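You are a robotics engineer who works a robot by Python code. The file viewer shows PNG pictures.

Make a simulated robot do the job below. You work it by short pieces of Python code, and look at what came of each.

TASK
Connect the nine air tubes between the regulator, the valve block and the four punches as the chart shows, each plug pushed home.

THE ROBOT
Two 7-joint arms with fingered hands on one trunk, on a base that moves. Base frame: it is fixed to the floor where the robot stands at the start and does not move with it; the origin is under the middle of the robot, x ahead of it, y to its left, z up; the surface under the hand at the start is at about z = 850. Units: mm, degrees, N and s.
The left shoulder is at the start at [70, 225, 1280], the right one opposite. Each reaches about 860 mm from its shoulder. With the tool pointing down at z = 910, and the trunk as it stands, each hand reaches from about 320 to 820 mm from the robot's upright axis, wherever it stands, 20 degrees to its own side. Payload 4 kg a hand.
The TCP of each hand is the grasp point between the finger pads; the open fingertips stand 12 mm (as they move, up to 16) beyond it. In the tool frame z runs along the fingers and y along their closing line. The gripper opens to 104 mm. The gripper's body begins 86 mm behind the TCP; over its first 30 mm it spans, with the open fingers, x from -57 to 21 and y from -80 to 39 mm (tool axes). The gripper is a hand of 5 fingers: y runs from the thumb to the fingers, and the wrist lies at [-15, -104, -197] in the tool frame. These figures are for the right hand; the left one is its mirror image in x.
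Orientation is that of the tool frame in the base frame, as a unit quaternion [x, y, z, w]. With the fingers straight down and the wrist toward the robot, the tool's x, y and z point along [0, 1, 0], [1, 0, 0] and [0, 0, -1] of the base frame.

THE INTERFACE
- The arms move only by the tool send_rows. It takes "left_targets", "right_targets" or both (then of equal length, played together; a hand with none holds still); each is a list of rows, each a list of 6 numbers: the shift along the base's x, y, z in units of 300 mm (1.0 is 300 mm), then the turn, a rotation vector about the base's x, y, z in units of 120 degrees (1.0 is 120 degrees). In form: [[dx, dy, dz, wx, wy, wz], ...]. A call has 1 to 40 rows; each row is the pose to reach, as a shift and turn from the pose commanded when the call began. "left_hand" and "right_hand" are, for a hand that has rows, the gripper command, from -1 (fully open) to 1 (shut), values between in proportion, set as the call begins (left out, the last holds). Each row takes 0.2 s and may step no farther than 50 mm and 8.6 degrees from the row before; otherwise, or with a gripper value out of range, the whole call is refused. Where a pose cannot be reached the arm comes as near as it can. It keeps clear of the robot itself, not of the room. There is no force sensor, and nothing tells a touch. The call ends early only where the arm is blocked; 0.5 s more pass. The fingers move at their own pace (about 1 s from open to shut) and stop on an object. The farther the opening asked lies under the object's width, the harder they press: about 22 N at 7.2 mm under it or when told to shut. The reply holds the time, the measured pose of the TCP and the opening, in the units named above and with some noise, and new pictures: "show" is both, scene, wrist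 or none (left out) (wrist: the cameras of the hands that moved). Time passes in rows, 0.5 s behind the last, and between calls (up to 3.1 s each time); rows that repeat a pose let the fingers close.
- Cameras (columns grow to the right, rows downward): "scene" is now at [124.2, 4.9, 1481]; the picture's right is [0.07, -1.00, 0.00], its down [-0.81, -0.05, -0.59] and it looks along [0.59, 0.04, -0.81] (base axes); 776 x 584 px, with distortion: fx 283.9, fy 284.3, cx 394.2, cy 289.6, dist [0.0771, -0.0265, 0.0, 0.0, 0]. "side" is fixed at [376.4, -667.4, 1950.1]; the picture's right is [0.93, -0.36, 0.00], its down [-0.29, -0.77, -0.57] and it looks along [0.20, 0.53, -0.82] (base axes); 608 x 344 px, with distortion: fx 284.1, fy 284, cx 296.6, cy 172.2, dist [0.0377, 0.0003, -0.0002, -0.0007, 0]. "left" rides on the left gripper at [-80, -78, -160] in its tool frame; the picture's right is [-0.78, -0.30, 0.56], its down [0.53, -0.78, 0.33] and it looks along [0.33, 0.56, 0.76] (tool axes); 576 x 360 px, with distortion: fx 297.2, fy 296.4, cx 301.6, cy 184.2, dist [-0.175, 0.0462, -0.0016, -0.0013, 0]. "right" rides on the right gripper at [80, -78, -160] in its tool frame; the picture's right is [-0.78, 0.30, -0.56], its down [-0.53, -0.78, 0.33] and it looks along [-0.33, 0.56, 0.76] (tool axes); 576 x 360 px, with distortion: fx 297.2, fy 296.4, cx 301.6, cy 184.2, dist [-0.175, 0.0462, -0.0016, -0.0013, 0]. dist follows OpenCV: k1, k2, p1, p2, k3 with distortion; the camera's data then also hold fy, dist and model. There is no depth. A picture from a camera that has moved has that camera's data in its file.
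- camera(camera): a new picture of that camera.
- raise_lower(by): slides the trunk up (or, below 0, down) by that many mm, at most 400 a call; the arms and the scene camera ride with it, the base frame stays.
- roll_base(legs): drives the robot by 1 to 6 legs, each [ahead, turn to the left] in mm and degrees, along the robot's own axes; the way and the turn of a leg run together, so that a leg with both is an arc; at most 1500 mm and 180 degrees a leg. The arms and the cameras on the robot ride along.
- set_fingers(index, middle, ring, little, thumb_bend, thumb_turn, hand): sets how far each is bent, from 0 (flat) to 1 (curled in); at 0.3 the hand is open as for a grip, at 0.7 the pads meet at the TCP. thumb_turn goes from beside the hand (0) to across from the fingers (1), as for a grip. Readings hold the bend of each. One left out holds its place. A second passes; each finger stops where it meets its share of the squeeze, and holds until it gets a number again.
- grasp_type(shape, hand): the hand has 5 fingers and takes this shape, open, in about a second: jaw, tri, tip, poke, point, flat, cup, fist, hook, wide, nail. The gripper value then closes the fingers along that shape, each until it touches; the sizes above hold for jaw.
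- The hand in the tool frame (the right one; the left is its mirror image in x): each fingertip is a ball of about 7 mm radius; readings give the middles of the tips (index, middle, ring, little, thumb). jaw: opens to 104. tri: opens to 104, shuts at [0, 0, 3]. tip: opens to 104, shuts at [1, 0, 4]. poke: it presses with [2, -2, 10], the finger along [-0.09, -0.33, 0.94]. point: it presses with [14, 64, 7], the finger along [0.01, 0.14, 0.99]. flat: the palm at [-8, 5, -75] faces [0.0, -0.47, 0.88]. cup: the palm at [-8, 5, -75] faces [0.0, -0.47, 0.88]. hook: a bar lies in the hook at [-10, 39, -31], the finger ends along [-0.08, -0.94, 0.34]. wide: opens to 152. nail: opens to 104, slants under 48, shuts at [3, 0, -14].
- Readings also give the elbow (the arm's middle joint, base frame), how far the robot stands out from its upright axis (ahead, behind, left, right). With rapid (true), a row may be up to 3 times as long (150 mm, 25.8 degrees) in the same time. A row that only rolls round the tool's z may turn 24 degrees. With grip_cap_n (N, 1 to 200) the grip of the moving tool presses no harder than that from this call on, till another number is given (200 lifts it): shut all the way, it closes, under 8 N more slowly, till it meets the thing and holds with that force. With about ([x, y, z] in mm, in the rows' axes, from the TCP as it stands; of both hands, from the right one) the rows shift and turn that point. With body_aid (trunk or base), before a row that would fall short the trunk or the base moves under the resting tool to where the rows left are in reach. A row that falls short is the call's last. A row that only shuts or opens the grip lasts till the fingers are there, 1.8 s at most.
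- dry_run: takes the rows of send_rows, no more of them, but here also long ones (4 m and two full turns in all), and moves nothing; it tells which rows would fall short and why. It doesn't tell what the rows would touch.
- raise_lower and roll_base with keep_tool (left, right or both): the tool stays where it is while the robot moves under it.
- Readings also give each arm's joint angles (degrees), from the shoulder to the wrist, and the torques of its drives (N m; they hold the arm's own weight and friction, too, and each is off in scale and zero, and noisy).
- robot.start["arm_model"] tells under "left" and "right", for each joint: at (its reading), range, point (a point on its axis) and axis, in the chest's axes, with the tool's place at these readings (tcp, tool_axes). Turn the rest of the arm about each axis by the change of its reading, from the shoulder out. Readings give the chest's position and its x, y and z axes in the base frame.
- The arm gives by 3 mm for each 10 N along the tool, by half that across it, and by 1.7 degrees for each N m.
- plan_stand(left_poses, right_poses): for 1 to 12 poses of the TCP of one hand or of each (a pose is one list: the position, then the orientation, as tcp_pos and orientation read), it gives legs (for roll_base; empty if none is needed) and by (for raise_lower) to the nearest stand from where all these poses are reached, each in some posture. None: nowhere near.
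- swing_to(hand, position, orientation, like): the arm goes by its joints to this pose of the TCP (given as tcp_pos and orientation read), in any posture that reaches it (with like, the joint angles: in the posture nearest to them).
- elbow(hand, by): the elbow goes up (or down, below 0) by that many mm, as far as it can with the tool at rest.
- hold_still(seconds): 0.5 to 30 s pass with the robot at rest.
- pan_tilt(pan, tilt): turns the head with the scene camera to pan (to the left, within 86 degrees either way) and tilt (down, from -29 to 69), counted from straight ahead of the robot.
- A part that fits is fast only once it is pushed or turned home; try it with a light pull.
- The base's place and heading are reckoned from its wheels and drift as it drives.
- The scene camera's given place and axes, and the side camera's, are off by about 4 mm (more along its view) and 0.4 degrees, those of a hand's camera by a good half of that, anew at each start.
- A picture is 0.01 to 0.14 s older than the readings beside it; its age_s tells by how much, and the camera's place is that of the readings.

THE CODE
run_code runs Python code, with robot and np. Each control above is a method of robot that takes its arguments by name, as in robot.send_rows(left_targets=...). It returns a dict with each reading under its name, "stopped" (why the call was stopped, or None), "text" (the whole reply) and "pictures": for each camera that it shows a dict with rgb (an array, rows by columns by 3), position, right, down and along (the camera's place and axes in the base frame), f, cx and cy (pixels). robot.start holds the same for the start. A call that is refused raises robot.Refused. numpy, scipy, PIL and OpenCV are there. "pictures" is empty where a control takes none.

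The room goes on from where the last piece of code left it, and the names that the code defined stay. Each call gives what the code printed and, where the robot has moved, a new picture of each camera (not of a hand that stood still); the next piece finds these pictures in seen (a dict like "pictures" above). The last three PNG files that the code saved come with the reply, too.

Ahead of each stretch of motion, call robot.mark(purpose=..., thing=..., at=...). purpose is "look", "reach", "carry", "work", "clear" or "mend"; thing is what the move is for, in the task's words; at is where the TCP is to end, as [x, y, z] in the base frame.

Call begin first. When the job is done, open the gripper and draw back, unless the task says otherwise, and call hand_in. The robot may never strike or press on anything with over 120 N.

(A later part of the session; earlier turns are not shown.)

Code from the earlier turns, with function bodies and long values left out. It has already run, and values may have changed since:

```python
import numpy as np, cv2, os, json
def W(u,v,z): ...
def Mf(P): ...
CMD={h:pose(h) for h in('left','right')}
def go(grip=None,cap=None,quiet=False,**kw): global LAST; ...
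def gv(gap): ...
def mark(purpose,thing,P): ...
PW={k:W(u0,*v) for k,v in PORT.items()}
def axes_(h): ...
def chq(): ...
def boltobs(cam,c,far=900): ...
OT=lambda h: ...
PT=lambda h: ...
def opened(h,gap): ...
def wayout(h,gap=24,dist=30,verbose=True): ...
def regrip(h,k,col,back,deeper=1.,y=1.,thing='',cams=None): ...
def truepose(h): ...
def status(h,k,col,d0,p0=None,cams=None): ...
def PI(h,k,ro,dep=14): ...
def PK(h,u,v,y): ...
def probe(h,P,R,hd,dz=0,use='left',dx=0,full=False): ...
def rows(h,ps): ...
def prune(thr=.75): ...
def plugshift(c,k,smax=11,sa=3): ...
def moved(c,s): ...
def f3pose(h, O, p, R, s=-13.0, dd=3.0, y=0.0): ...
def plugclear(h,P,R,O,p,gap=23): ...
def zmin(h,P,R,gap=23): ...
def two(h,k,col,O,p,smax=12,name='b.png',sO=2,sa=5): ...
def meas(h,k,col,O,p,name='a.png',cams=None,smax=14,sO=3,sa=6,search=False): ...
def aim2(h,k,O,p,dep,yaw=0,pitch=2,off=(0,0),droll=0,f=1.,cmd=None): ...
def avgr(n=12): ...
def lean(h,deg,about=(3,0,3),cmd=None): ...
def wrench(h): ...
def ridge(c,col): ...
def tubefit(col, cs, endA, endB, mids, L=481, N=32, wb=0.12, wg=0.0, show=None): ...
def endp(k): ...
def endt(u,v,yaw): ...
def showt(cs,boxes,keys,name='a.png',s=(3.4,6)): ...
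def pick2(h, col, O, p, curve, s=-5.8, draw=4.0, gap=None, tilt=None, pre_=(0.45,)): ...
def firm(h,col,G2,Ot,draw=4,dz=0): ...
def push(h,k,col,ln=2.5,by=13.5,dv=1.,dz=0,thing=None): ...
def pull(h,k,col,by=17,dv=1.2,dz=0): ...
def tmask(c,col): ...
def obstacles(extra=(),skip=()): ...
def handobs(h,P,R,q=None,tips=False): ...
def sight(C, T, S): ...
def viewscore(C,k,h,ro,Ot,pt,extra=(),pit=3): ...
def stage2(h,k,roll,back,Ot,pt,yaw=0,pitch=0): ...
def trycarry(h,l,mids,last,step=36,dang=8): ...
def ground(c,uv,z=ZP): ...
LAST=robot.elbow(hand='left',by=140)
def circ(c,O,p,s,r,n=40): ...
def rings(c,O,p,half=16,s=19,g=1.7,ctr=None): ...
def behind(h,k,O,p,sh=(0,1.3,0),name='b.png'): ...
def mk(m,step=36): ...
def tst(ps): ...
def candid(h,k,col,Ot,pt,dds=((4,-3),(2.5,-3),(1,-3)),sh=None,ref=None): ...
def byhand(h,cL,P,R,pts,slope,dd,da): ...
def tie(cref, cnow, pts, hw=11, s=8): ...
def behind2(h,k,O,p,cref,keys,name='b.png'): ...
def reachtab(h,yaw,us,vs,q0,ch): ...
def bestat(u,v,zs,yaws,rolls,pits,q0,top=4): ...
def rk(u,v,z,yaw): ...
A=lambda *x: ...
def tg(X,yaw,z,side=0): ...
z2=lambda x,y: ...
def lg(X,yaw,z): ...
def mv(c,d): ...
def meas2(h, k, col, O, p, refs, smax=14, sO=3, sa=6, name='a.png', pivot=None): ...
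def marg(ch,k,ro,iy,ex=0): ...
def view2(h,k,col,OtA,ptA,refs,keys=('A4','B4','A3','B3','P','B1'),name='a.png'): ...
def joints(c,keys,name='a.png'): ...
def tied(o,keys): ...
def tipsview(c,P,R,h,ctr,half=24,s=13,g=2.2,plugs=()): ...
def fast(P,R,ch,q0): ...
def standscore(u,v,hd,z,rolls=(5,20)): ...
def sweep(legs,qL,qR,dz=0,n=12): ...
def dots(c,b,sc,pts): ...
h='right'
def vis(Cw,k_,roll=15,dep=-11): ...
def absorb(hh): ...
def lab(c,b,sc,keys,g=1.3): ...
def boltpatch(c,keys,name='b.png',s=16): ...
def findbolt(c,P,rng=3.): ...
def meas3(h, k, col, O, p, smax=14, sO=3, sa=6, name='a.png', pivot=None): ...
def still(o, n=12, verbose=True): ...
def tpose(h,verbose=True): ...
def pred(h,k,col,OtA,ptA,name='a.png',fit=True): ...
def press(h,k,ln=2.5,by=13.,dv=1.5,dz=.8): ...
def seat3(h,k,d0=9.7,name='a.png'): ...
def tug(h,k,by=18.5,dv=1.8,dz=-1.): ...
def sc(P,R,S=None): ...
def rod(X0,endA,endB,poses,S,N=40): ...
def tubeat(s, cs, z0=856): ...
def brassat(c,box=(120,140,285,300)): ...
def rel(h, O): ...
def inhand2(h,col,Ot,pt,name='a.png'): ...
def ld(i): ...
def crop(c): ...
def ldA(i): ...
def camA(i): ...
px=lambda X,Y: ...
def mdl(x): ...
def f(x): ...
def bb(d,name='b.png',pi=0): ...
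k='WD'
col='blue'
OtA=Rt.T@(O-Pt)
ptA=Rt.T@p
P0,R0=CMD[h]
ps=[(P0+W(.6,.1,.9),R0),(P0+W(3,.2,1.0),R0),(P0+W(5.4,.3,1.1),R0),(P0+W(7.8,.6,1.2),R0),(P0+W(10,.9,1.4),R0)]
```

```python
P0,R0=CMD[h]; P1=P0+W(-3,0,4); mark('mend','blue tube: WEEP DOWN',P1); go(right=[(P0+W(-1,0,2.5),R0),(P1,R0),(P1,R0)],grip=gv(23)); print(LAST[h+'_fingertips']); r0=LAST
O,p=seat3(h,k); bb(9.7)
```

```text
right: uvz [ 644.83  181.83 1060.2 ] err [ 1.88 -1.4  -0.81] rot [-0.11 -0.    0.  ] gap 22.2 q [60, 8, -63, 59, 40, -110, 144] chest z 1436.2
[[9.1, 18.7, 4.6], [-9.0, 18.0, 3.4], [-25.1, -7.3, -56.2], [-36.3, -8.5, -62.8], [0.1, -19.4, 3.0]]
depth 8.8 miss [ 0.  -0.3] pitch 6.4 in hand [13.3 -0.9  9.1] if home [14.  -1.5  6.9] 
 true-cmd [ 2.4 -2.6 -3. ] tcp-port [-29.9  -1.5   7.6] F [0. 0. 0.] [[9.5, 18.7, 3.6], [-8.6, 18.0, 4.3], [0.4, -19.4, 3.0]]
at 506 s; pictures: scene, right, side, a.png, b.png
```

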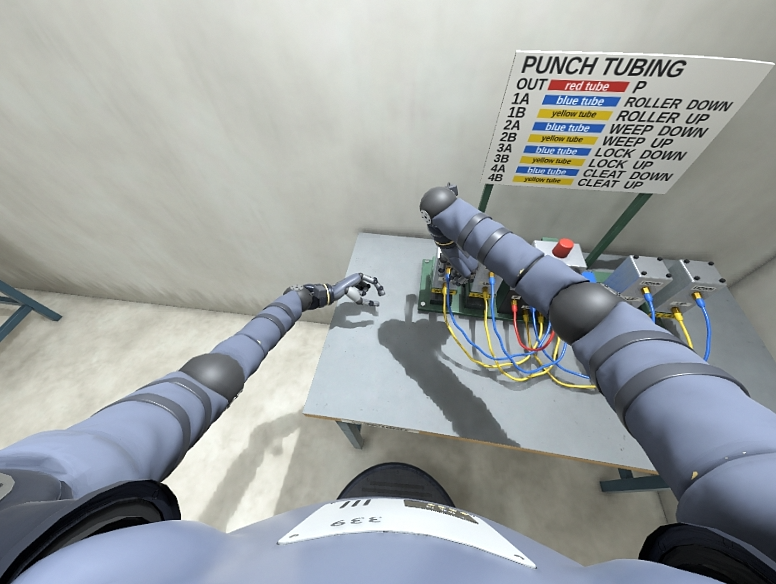

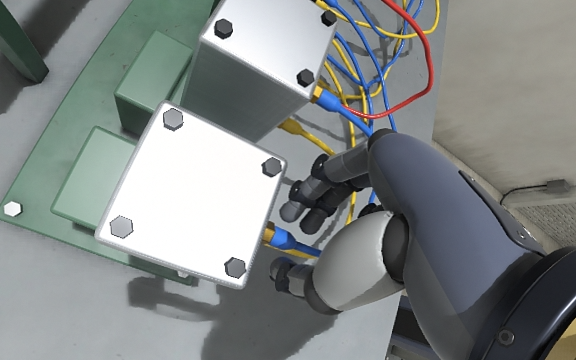

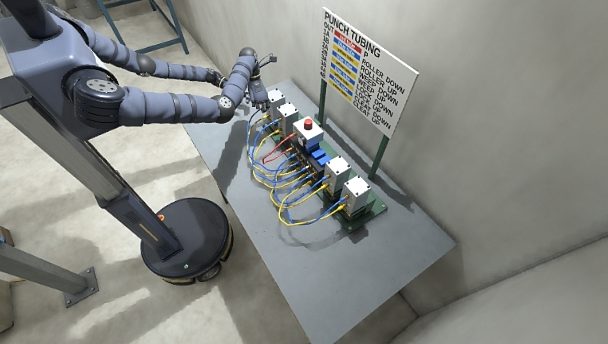

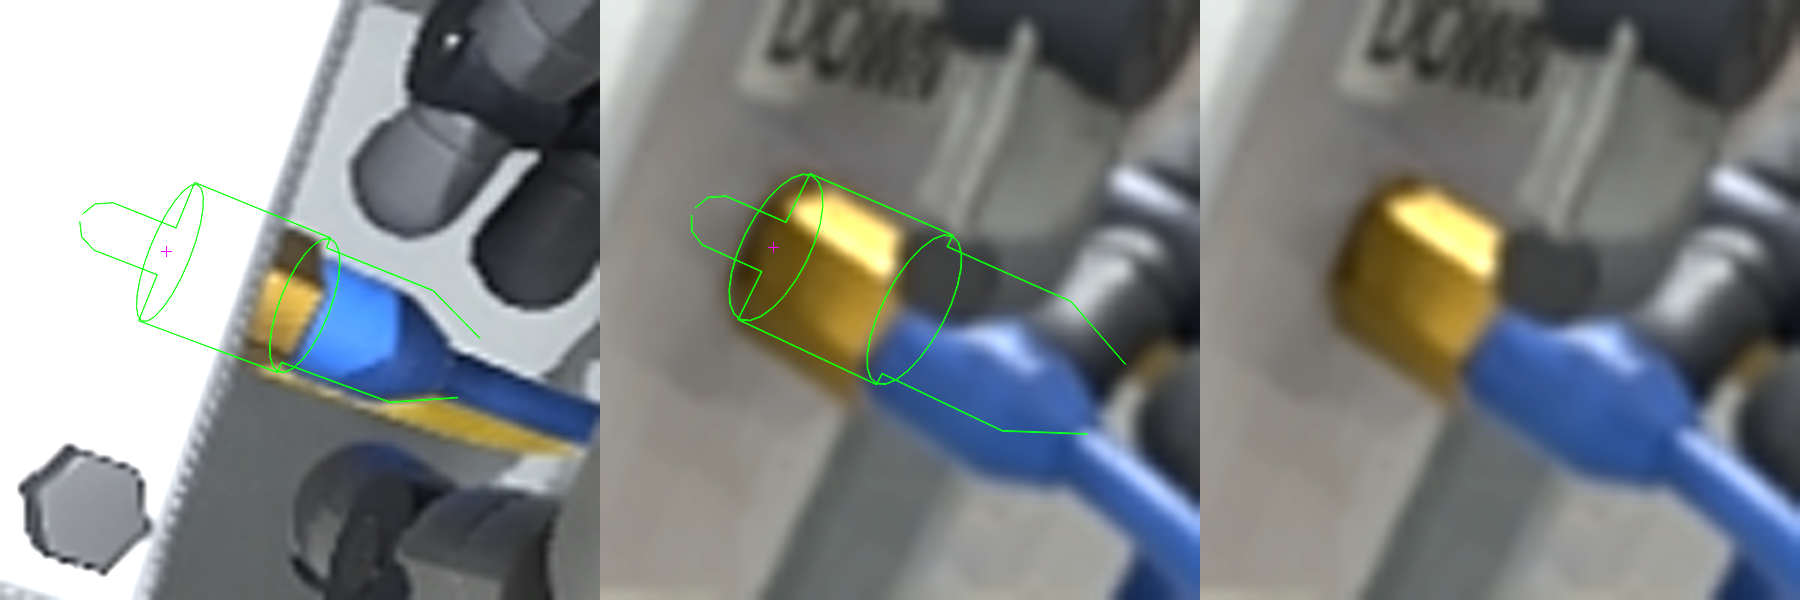

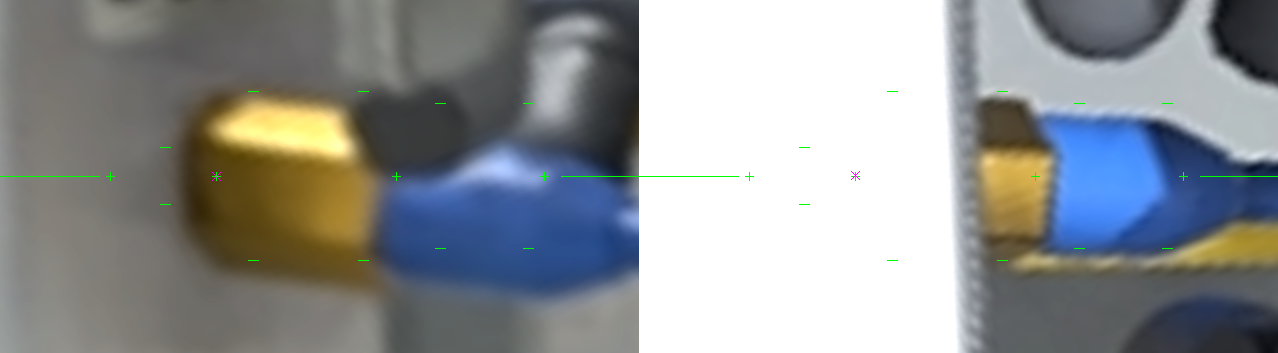

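```python
import inspect
print(h,k, Mf(CMD[h][0]-PW[k]).round(1))
O,p=seat3(h,k,9.0); bb(9.0,pi=6.4)
```

```text
right WD [-32.3   1.2  10.6]
depth 8.7 miss [ 0.  -0.3] pitch 6.4 in hand [13.3 -0.9  9.1] if home [14.  -1.5  6.9] 
 true-cmd [ 2.4 -2.6 -3. ] tcp-port [-29.9  -1.5   7.6] F [0. 0. 0.] [[9.5, 18.7, 3.6], [-8.6, 18.0, 4.3], [0.4, -19.4, 3.0]]
at 506 s; pictures: a.png, b.png
```

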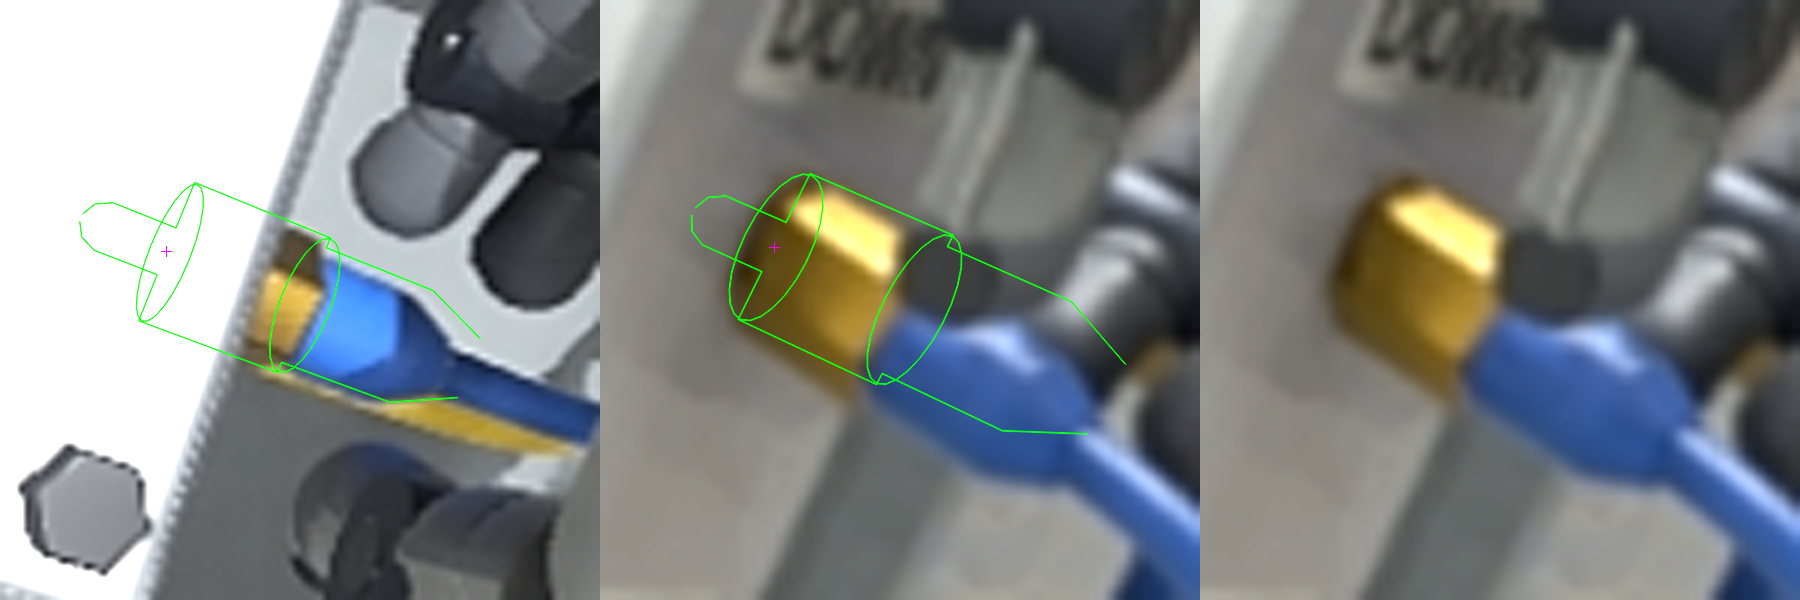

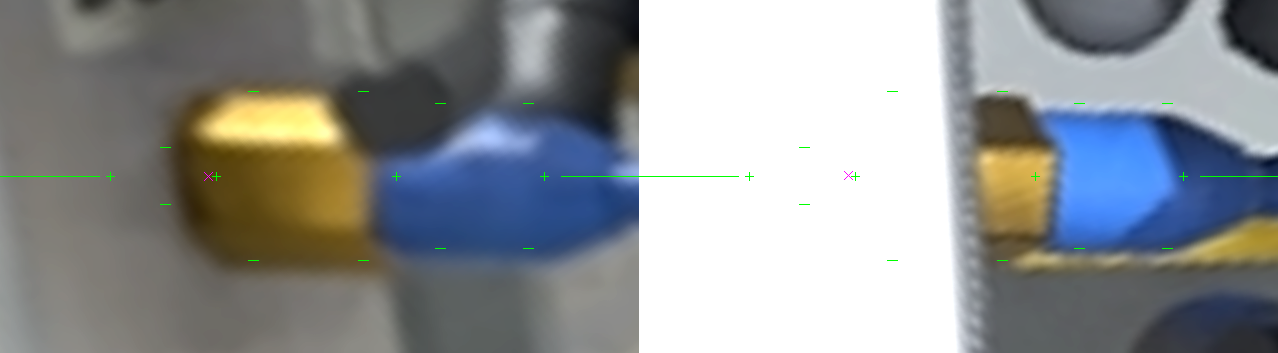

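```python
P0,R0=CMD[h]; P1=P0+W(.7,1.6,-9)
mark('mend','blue tube: WEEP DOWN',P1)
go(right=[(P0+(P1-P0)*.6,R0),(P1,R0)])
r0=LAST
O,p=seat3(h,k,9.0); bb(9.0,pi=6.4)
```

```text
right: uvz [ 646.9  183.6 1049.6] err [ 3.25 -1.24 -2.41] rot [-0.11 -0.    0.  ] gap 22.2 q [60, 7, -63, 58, 39, -109, 143] chest z 1436.2
depth 11.7 miss [ 0.1 -0.3] pitch 7.2 in hand [14.4 -3.5  0.3] if home [12.2 -3.1 -1.8] 
 true-cmd [ 2.6 -3.8 -2.9] tcp-port [-28.9  -1.   -1.3] F [0. 0. 0.] [[9.5, 18.7, 3.6], [-8.6, 18.0, 4.3], [0.4, -19.4, 3.0]]
at 507 s; pictures: scene, right, side, a.png, b.png
```

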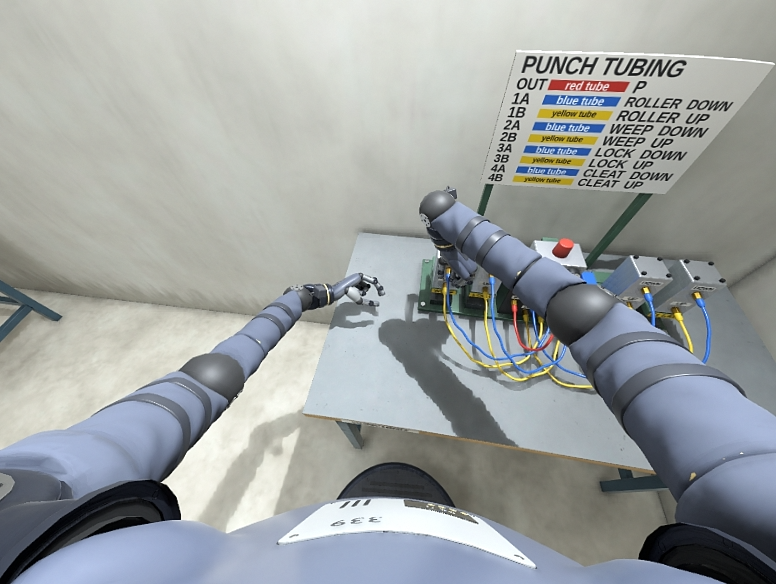

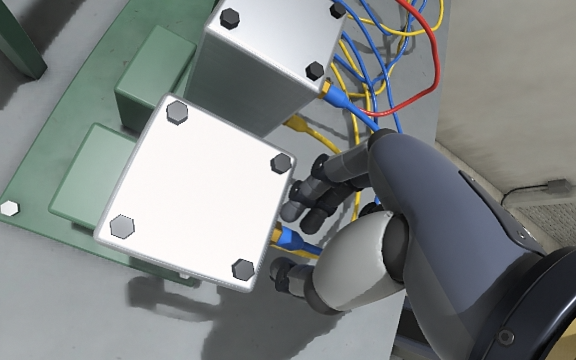

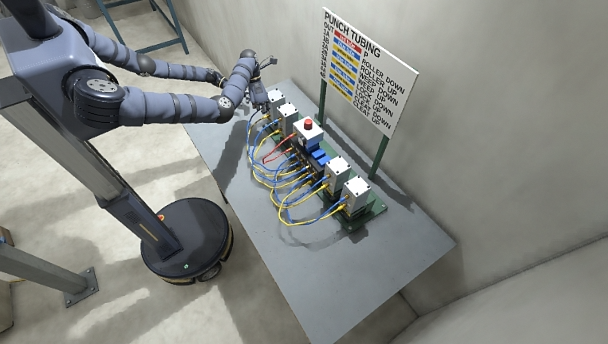

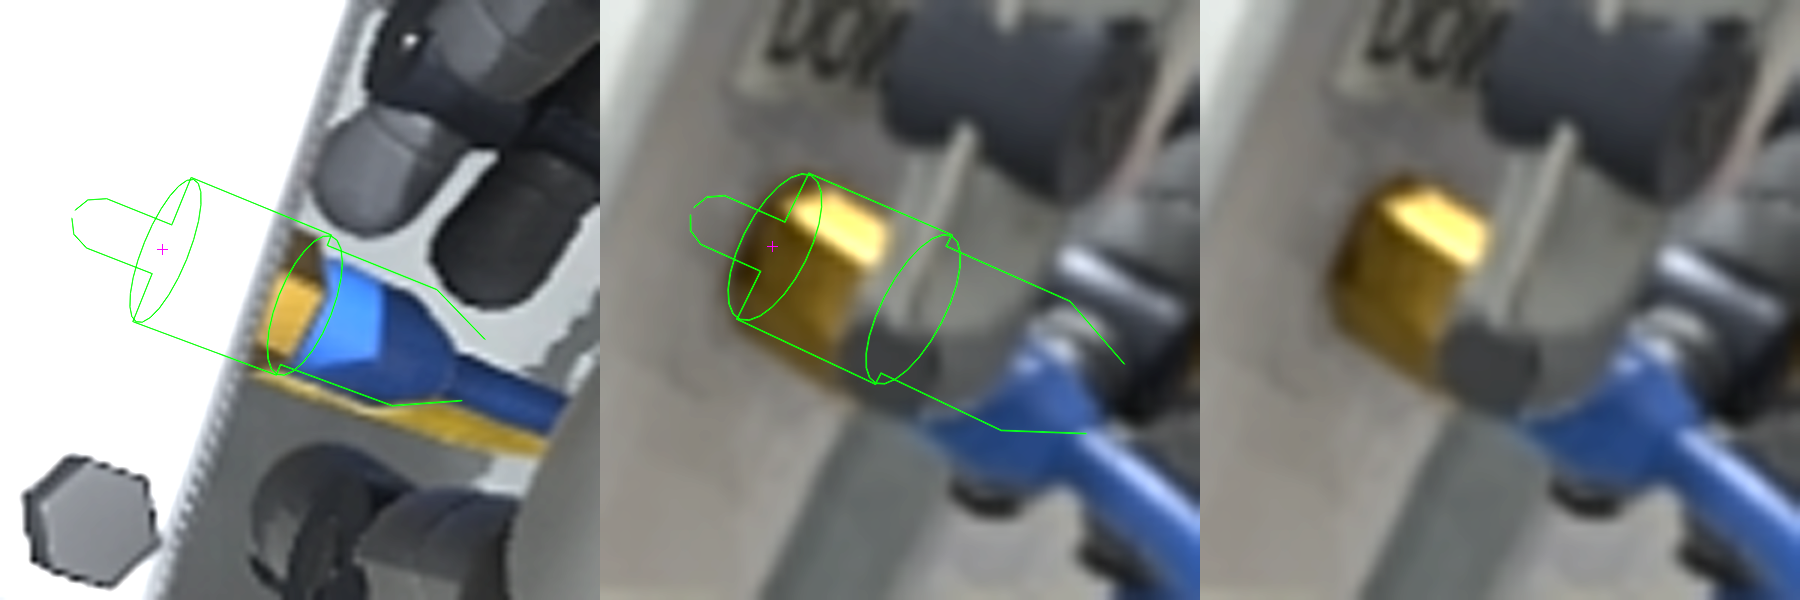

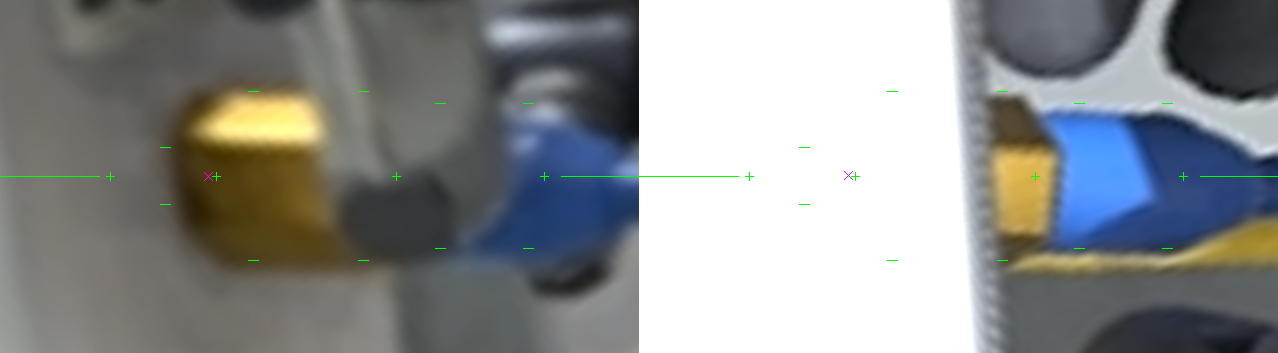

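```python
P0,R0=CMD[h]
print(np.array([Mf(R0[:,i]) for i in range(3)]).round(2), axes_(h))
P1=P0-R0[:,1]*1.8-R0[:,2]*(-0.0)
print(Mf(P1-P0).round(1))
go(right=[(P1,R0)]*2,grip=1)
O,p=seat3(h,k,9.0); bb(9.0,pi=6.4)
```

```text
[[ 0.99 -0.15  0.01]
 [-0.14 -0.96 -0.25]
 [ 0.04  0.24 -0.97]] [[ 0.99  0.    0.1 ]
 [ 0.    1.    0.  ]
 [-0.1   0.    0.99]]
[0.3 1.7 0.4]
right: uvz [ 645.89  184.56 1049.3 ] err [ 2.   -2.   -3.16] rot [-0.11  0.01 -0.11] gap 8.1 q [60, 7, -63, 57, 39, -109, 143] chest z 1436.2
depth 9.0 miss [ 0.  -0.1] pitch 5.8 in hand [11.4 -1.1 -0.1] if home [11.9 -1.4 -2. ] 
 true-cmd [ 2.9 -3.8 -3.2] tcp-port [-28.4   0.6  -1.1] F [ 0.7  1.  -0.5] [[9.7, 12.4, 3.4], [-7.8, 11.7, 4.0], [0.2, -10.7, 2.9]]
at 508 s; pictures: scene, right, side, a.png, b.png
```

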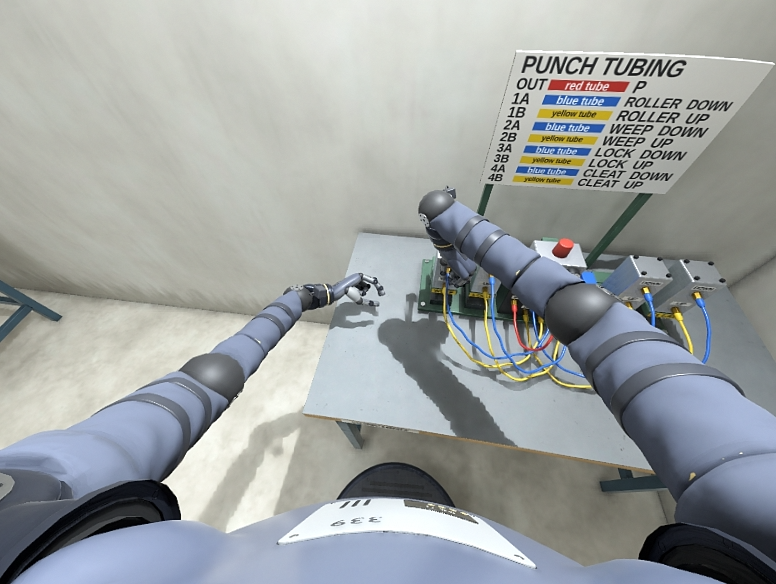

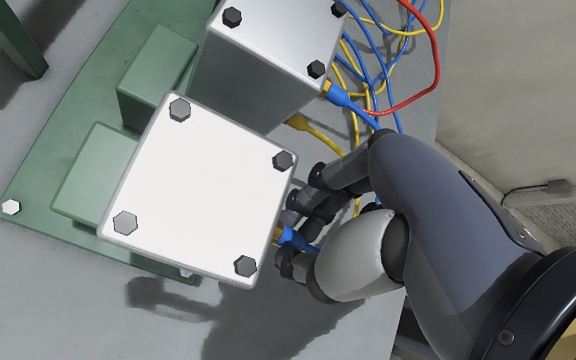

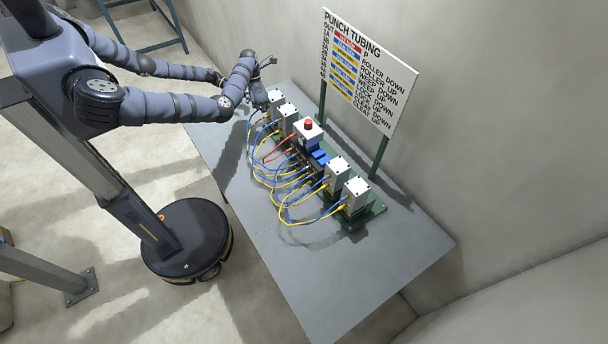

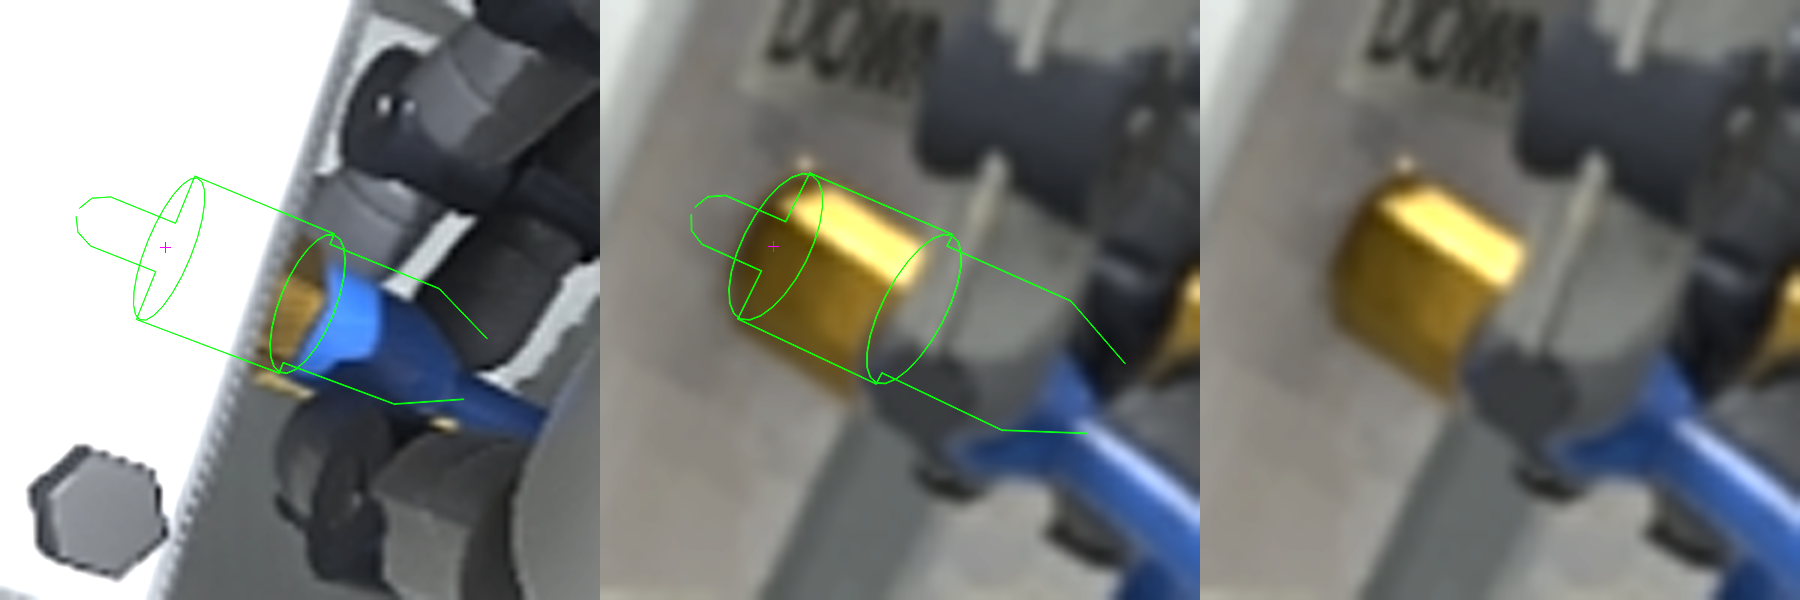

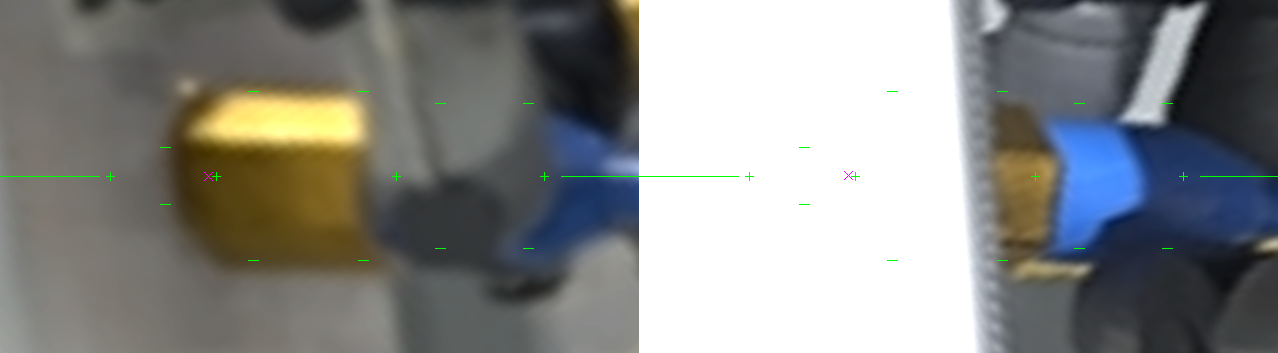

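```python
P0,R0=CMD[h]; P1=P0+W(2,-.6,3.2)
mark('work','blue tube: WEEP DOWN',P1)
go(right=[(P1,R0)])
O,p=seat3(h,k,9.7); bb(9.7)
```

```text
right: uvz [ 646.23  184.69 1052.2 ] err [ 0.33 -1.28 -3.46] rot [-0.07  0.22  0.03] gap 4.4 q [60, 7, -63, 57, 39, -109, 143] chest z 1436.2
depth 9.7 miss [ 0. -0.] pitch 2.6 in hand [12.  -0.6  1.1] if home [11.9 -0.6  0.3] 
 true-cmd [ 1.2 -3.  -3.9] tcp-port [-28.1   0.9   1.4] F [ 3.1 -0.2  2.7] [[8.8, 10.8, 4.1], [-9.5, 9.7, 4.7], [0.5, -10.4, 2.3]]
at 508 s; pictures: scene, side, a.png, b.png
```

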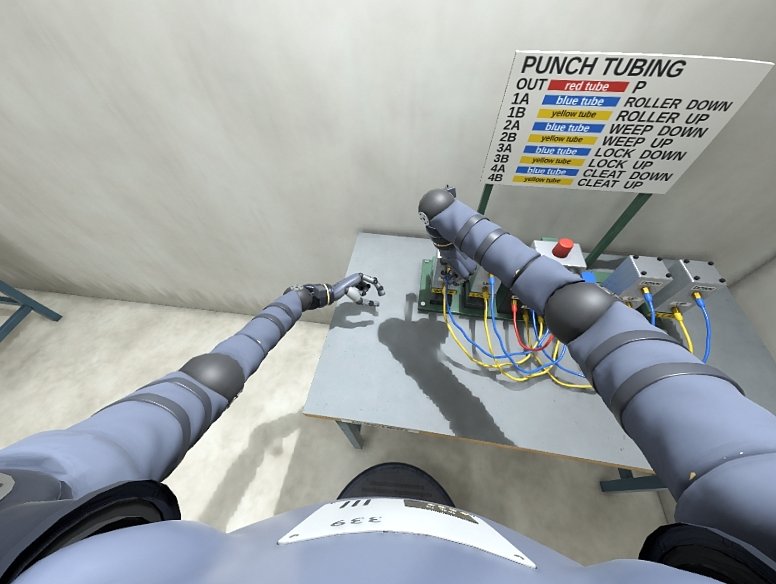

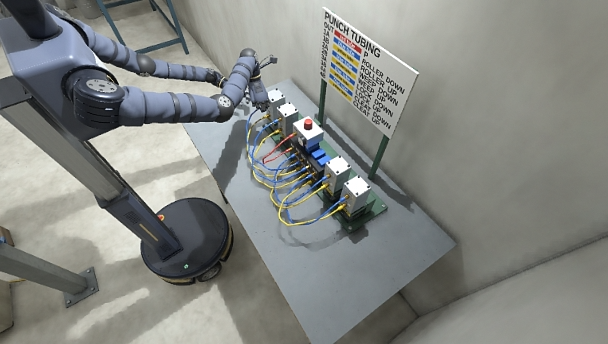

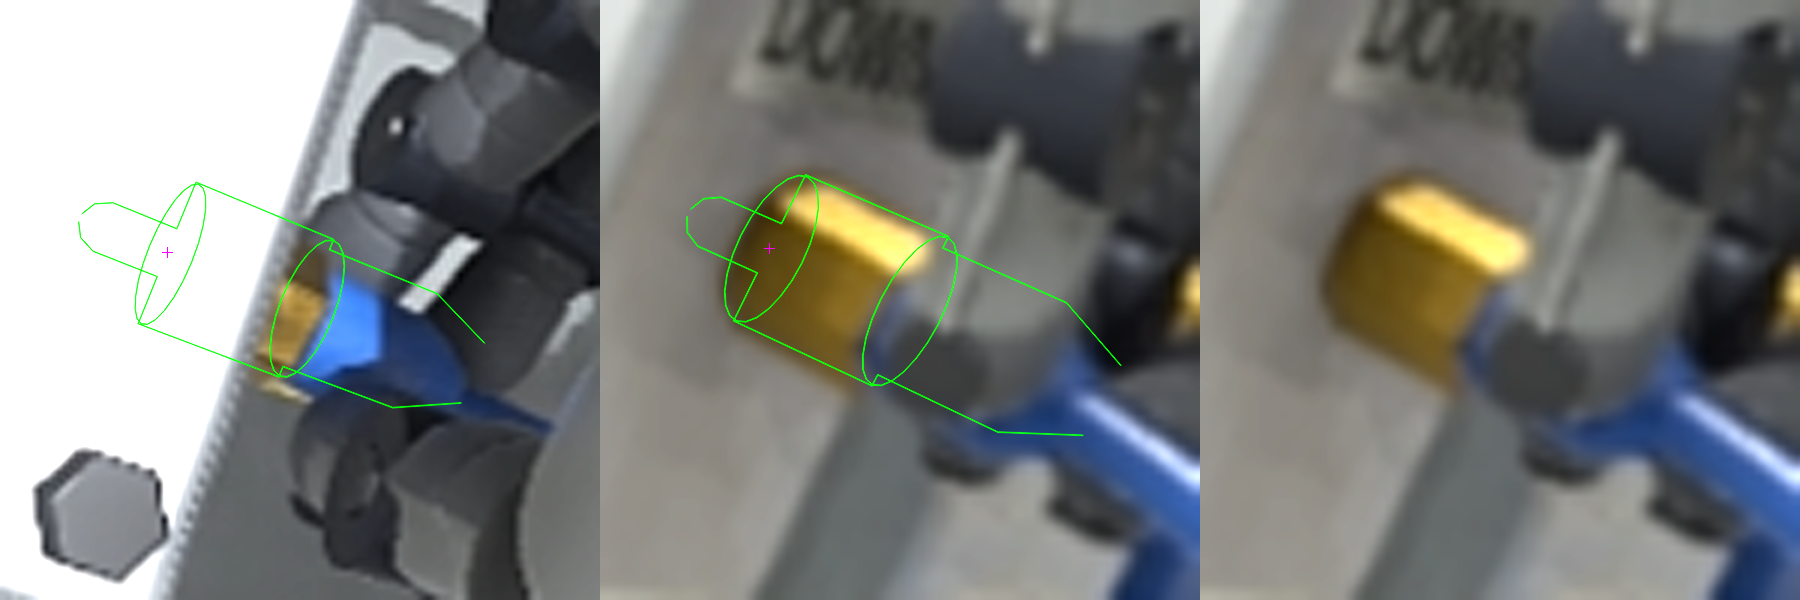

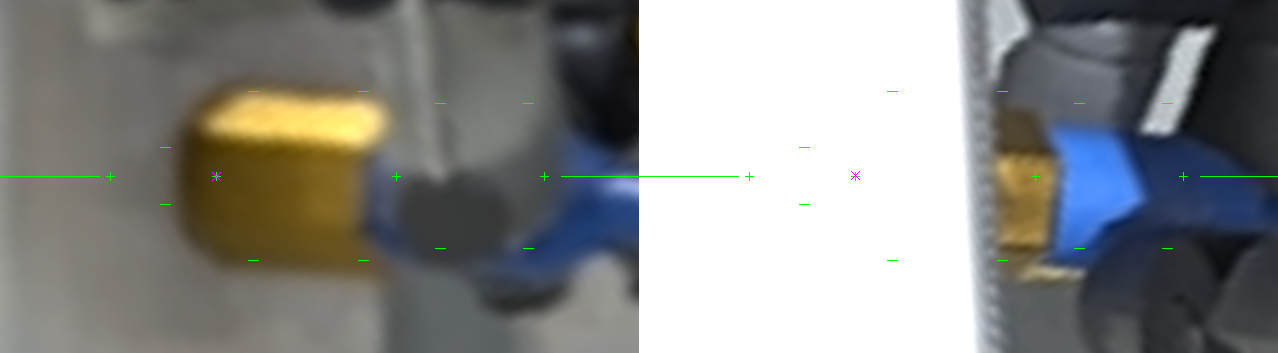

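```python
P0,R0=CMD[h]; D=W(12,.7,.9)
mark('work','blue tube: WEEP DOWN',P0+D)
go(right=[(P0+D*f,R0) for f in (.25,.5,.75,1)])
O,p=seat3(h,k,10.); bb(9.7)
```

```text
right: uvz [ 648.62  183.91 1052.9 ] err [-9.28 -2.75 -3.66] rot [-0.16  0.99 -0.34] gap 3.7 q [61, 5, -63, 52, 39, -108, 141] chest z 1435.3
depth 11.2 miss [-0.   0.1] pitch 2.8 in hand [11.2 -2.   1.7] if home [ 9.7 -2.   1.3] 
 true-cmd [-8.7 -5.5 -4.2] tcp-port [-26.   -1.    1.9] F [24.1 -2.   1.7] [[10.6, 10.2, 3.3], [-5.9, 11.5, 3.8], [-1.5, -10.2, 2.5]]
at 510 s; pictures: scene, left, side, a.png, b.png
```

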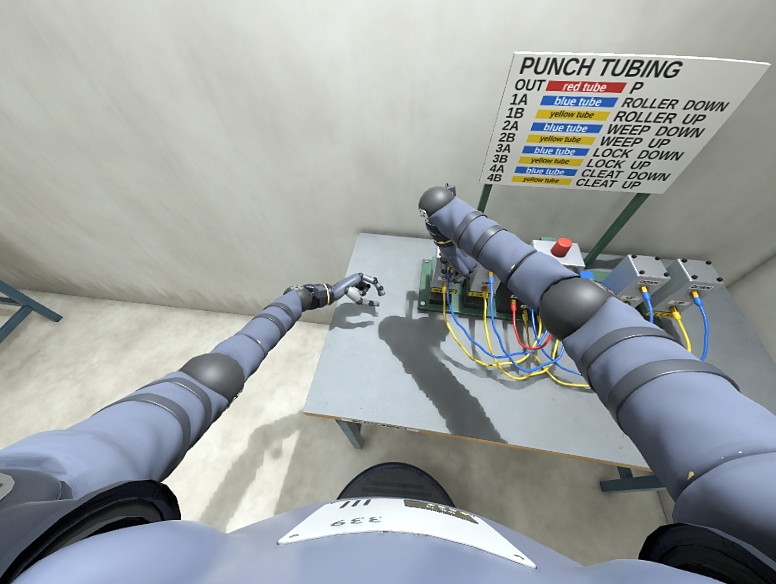

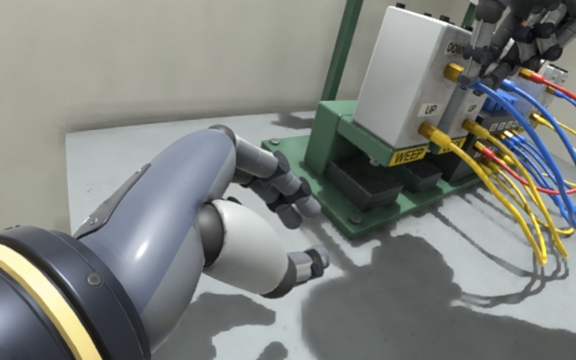

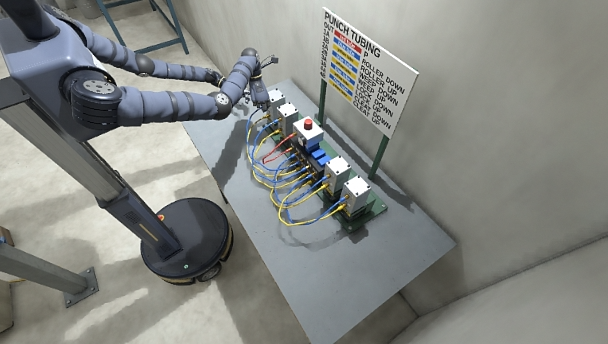

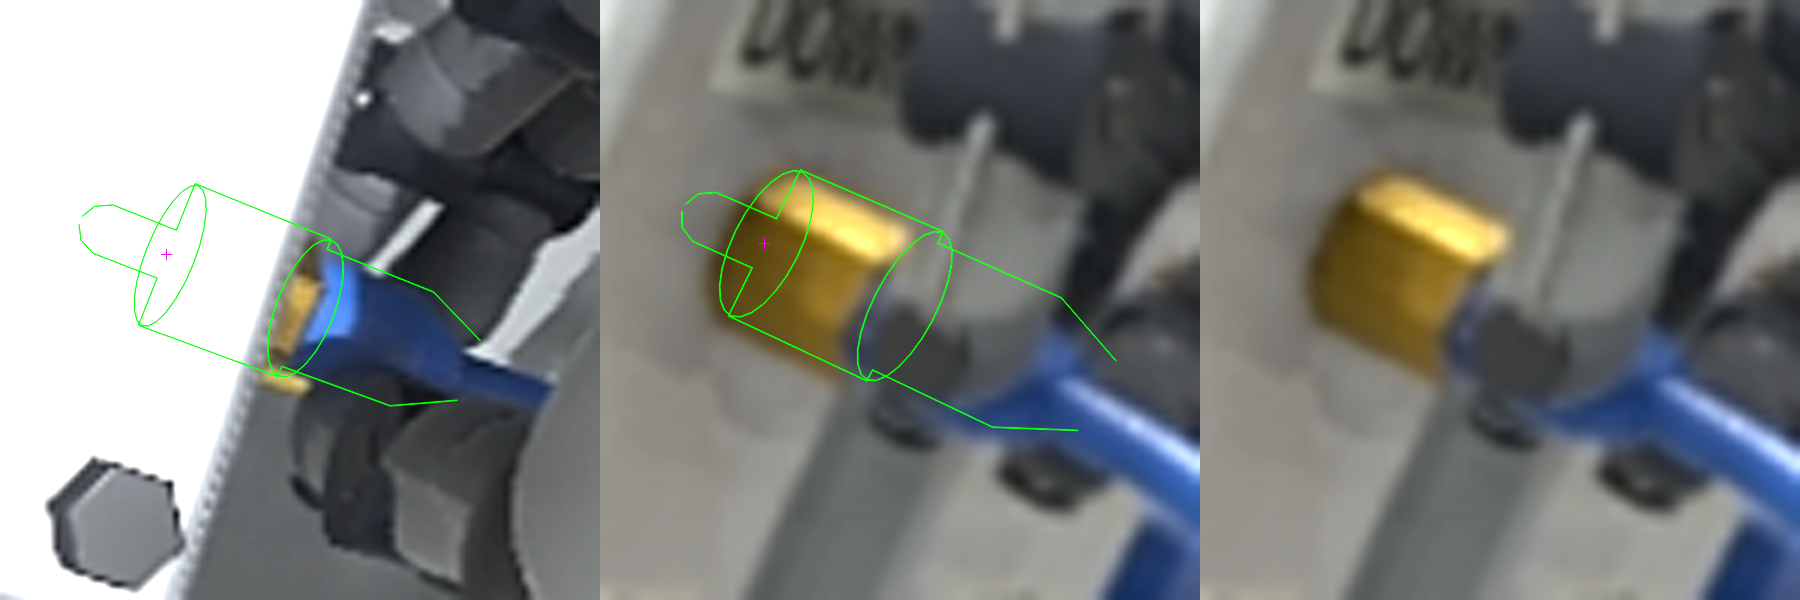

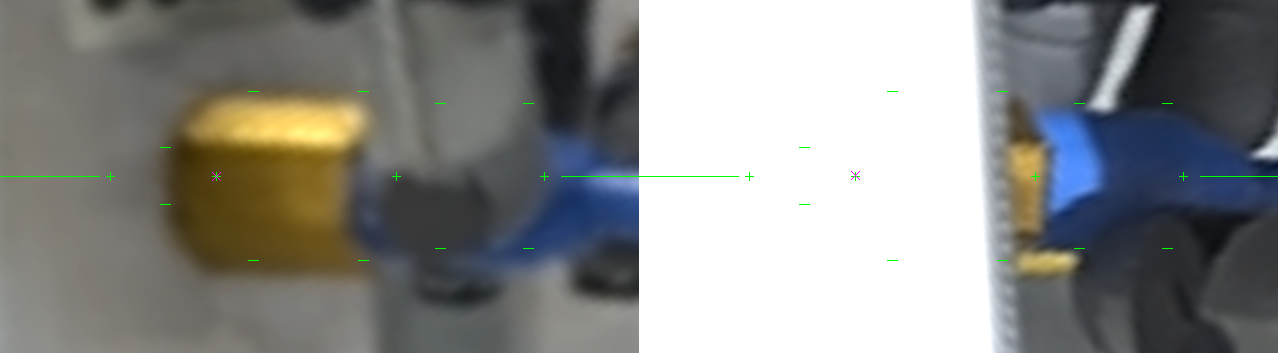

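```python
tug(h,k,16,1.4,-1.0)
O,p=seat3(h,k,10.); bb(9.7)
```

```text
right: uvz [ 646.59  182.75 1053.3 ] err [ 4.69 -2.51 -2.26] rot [ 0.03  0.12 -0.21] gap 3.5 q [59, 7, -62, 58, 39, -110, 143] chest z 1435.5
depth 9.7 miss [ 0.  -0.2] pitch 0.1 in hand [11.7 -2.1  1.8] if home [11.6 -2.3  1.7] 
 true-cmd [ 5.3 -4.4 -2.9] tcp-port [-28.   -1.2   2.2] F [-1.6  2.2  0.1] [[11.1, 9.4, 3.7], [-5.0, 11.3, 4.8], [0.7, -10.0, 3.1]]
at 510 s; pictures: scene, left, side, a.png, b.png
```

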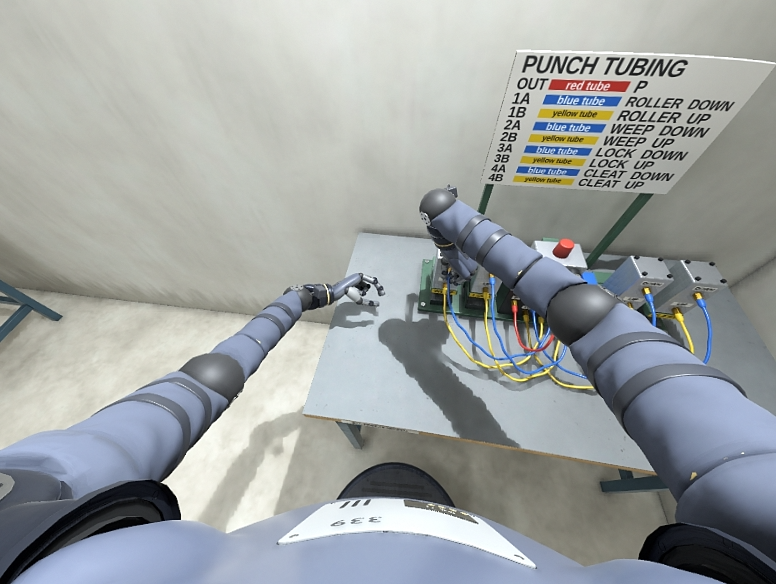

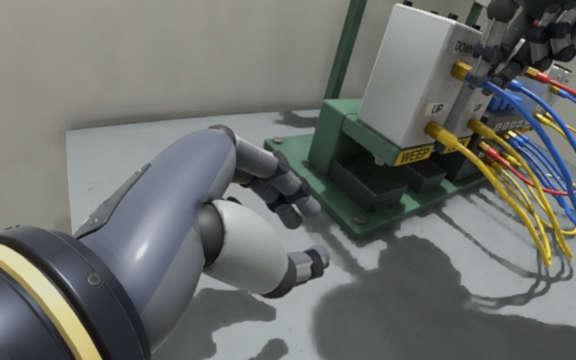

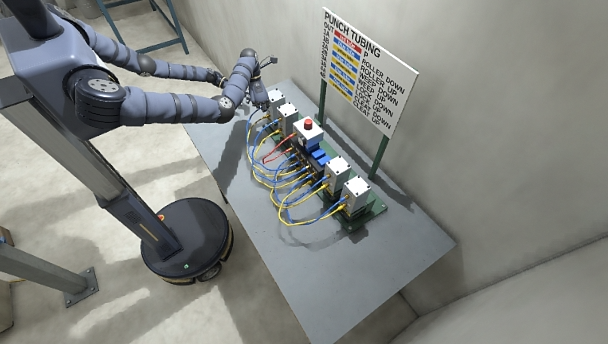

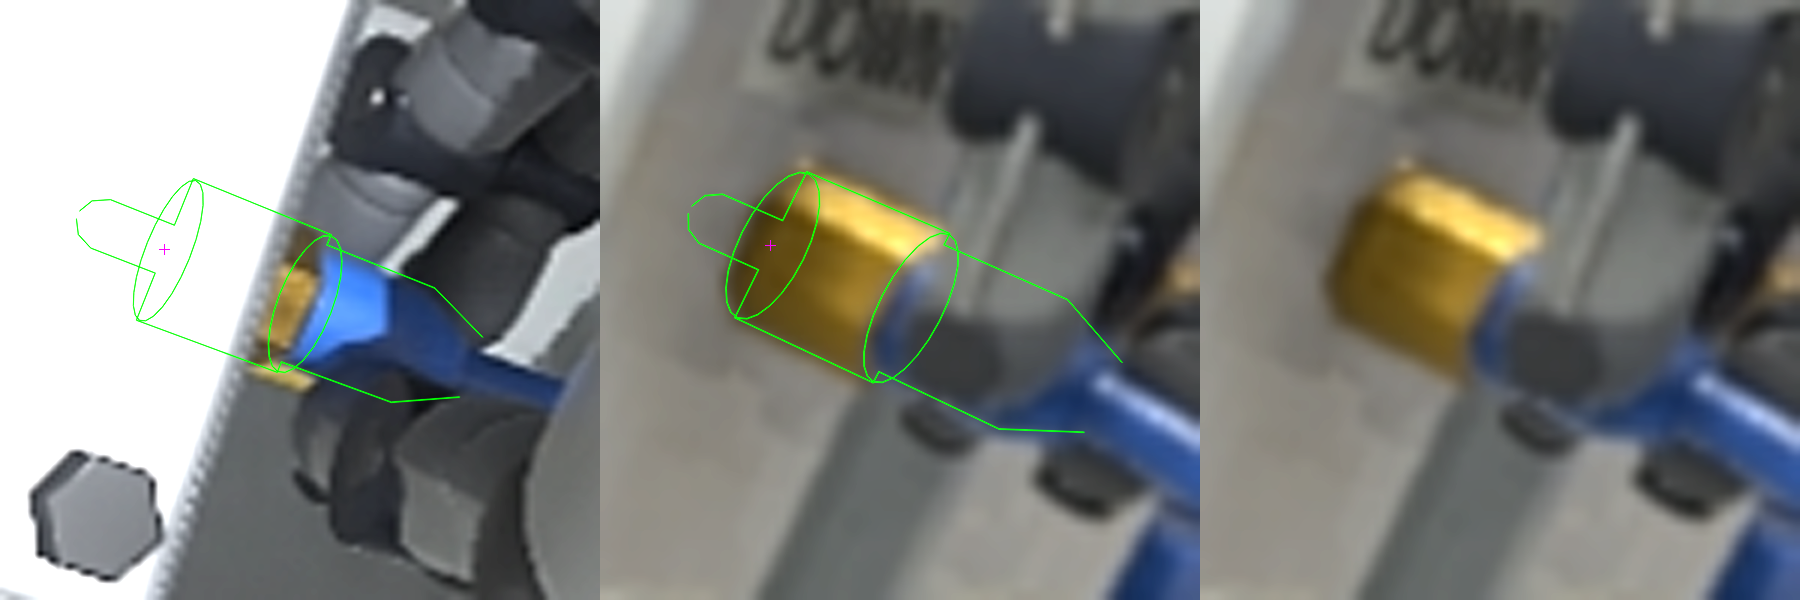

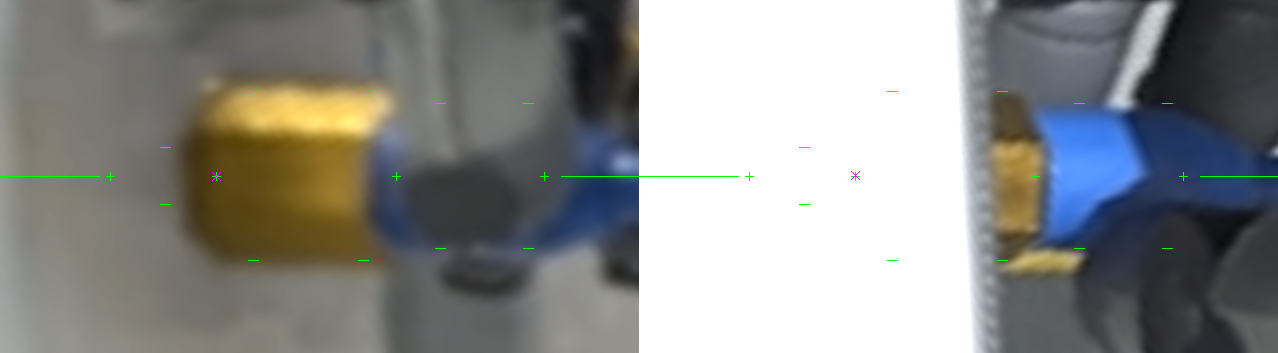

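```python
tug(h,k,3.3,.6,0.)
O,p=seat3(h,k,10.); bb(9.7)
```

```text
right: uvz [ 645.33  182.64 1053.1 ] err [ 6.73 -2.02 -2.46] rot [-0.02 -0.12 -0.13] gap 3.3 q [59, 8, -62, 59, 39, -110, 144] chest z 1435.5
depth 9.5 miss [ 0.  -0.1] pitch 0.4 in hand [12.4 -2.   1.3] if home [12.6 -2.2  1.2] 
 true-cmd [ 7.6 -3.4 -3.4] tcp-port [-29.   -0.8   1.8] F [-10.4   3.    1.6] [[11.1, 9.4, 3.7], [-5.9, 10.0, 4.4], [1.5, -10.5, 3.2]]
at 511 s; pictures: scene, side, a.png, b.png
```

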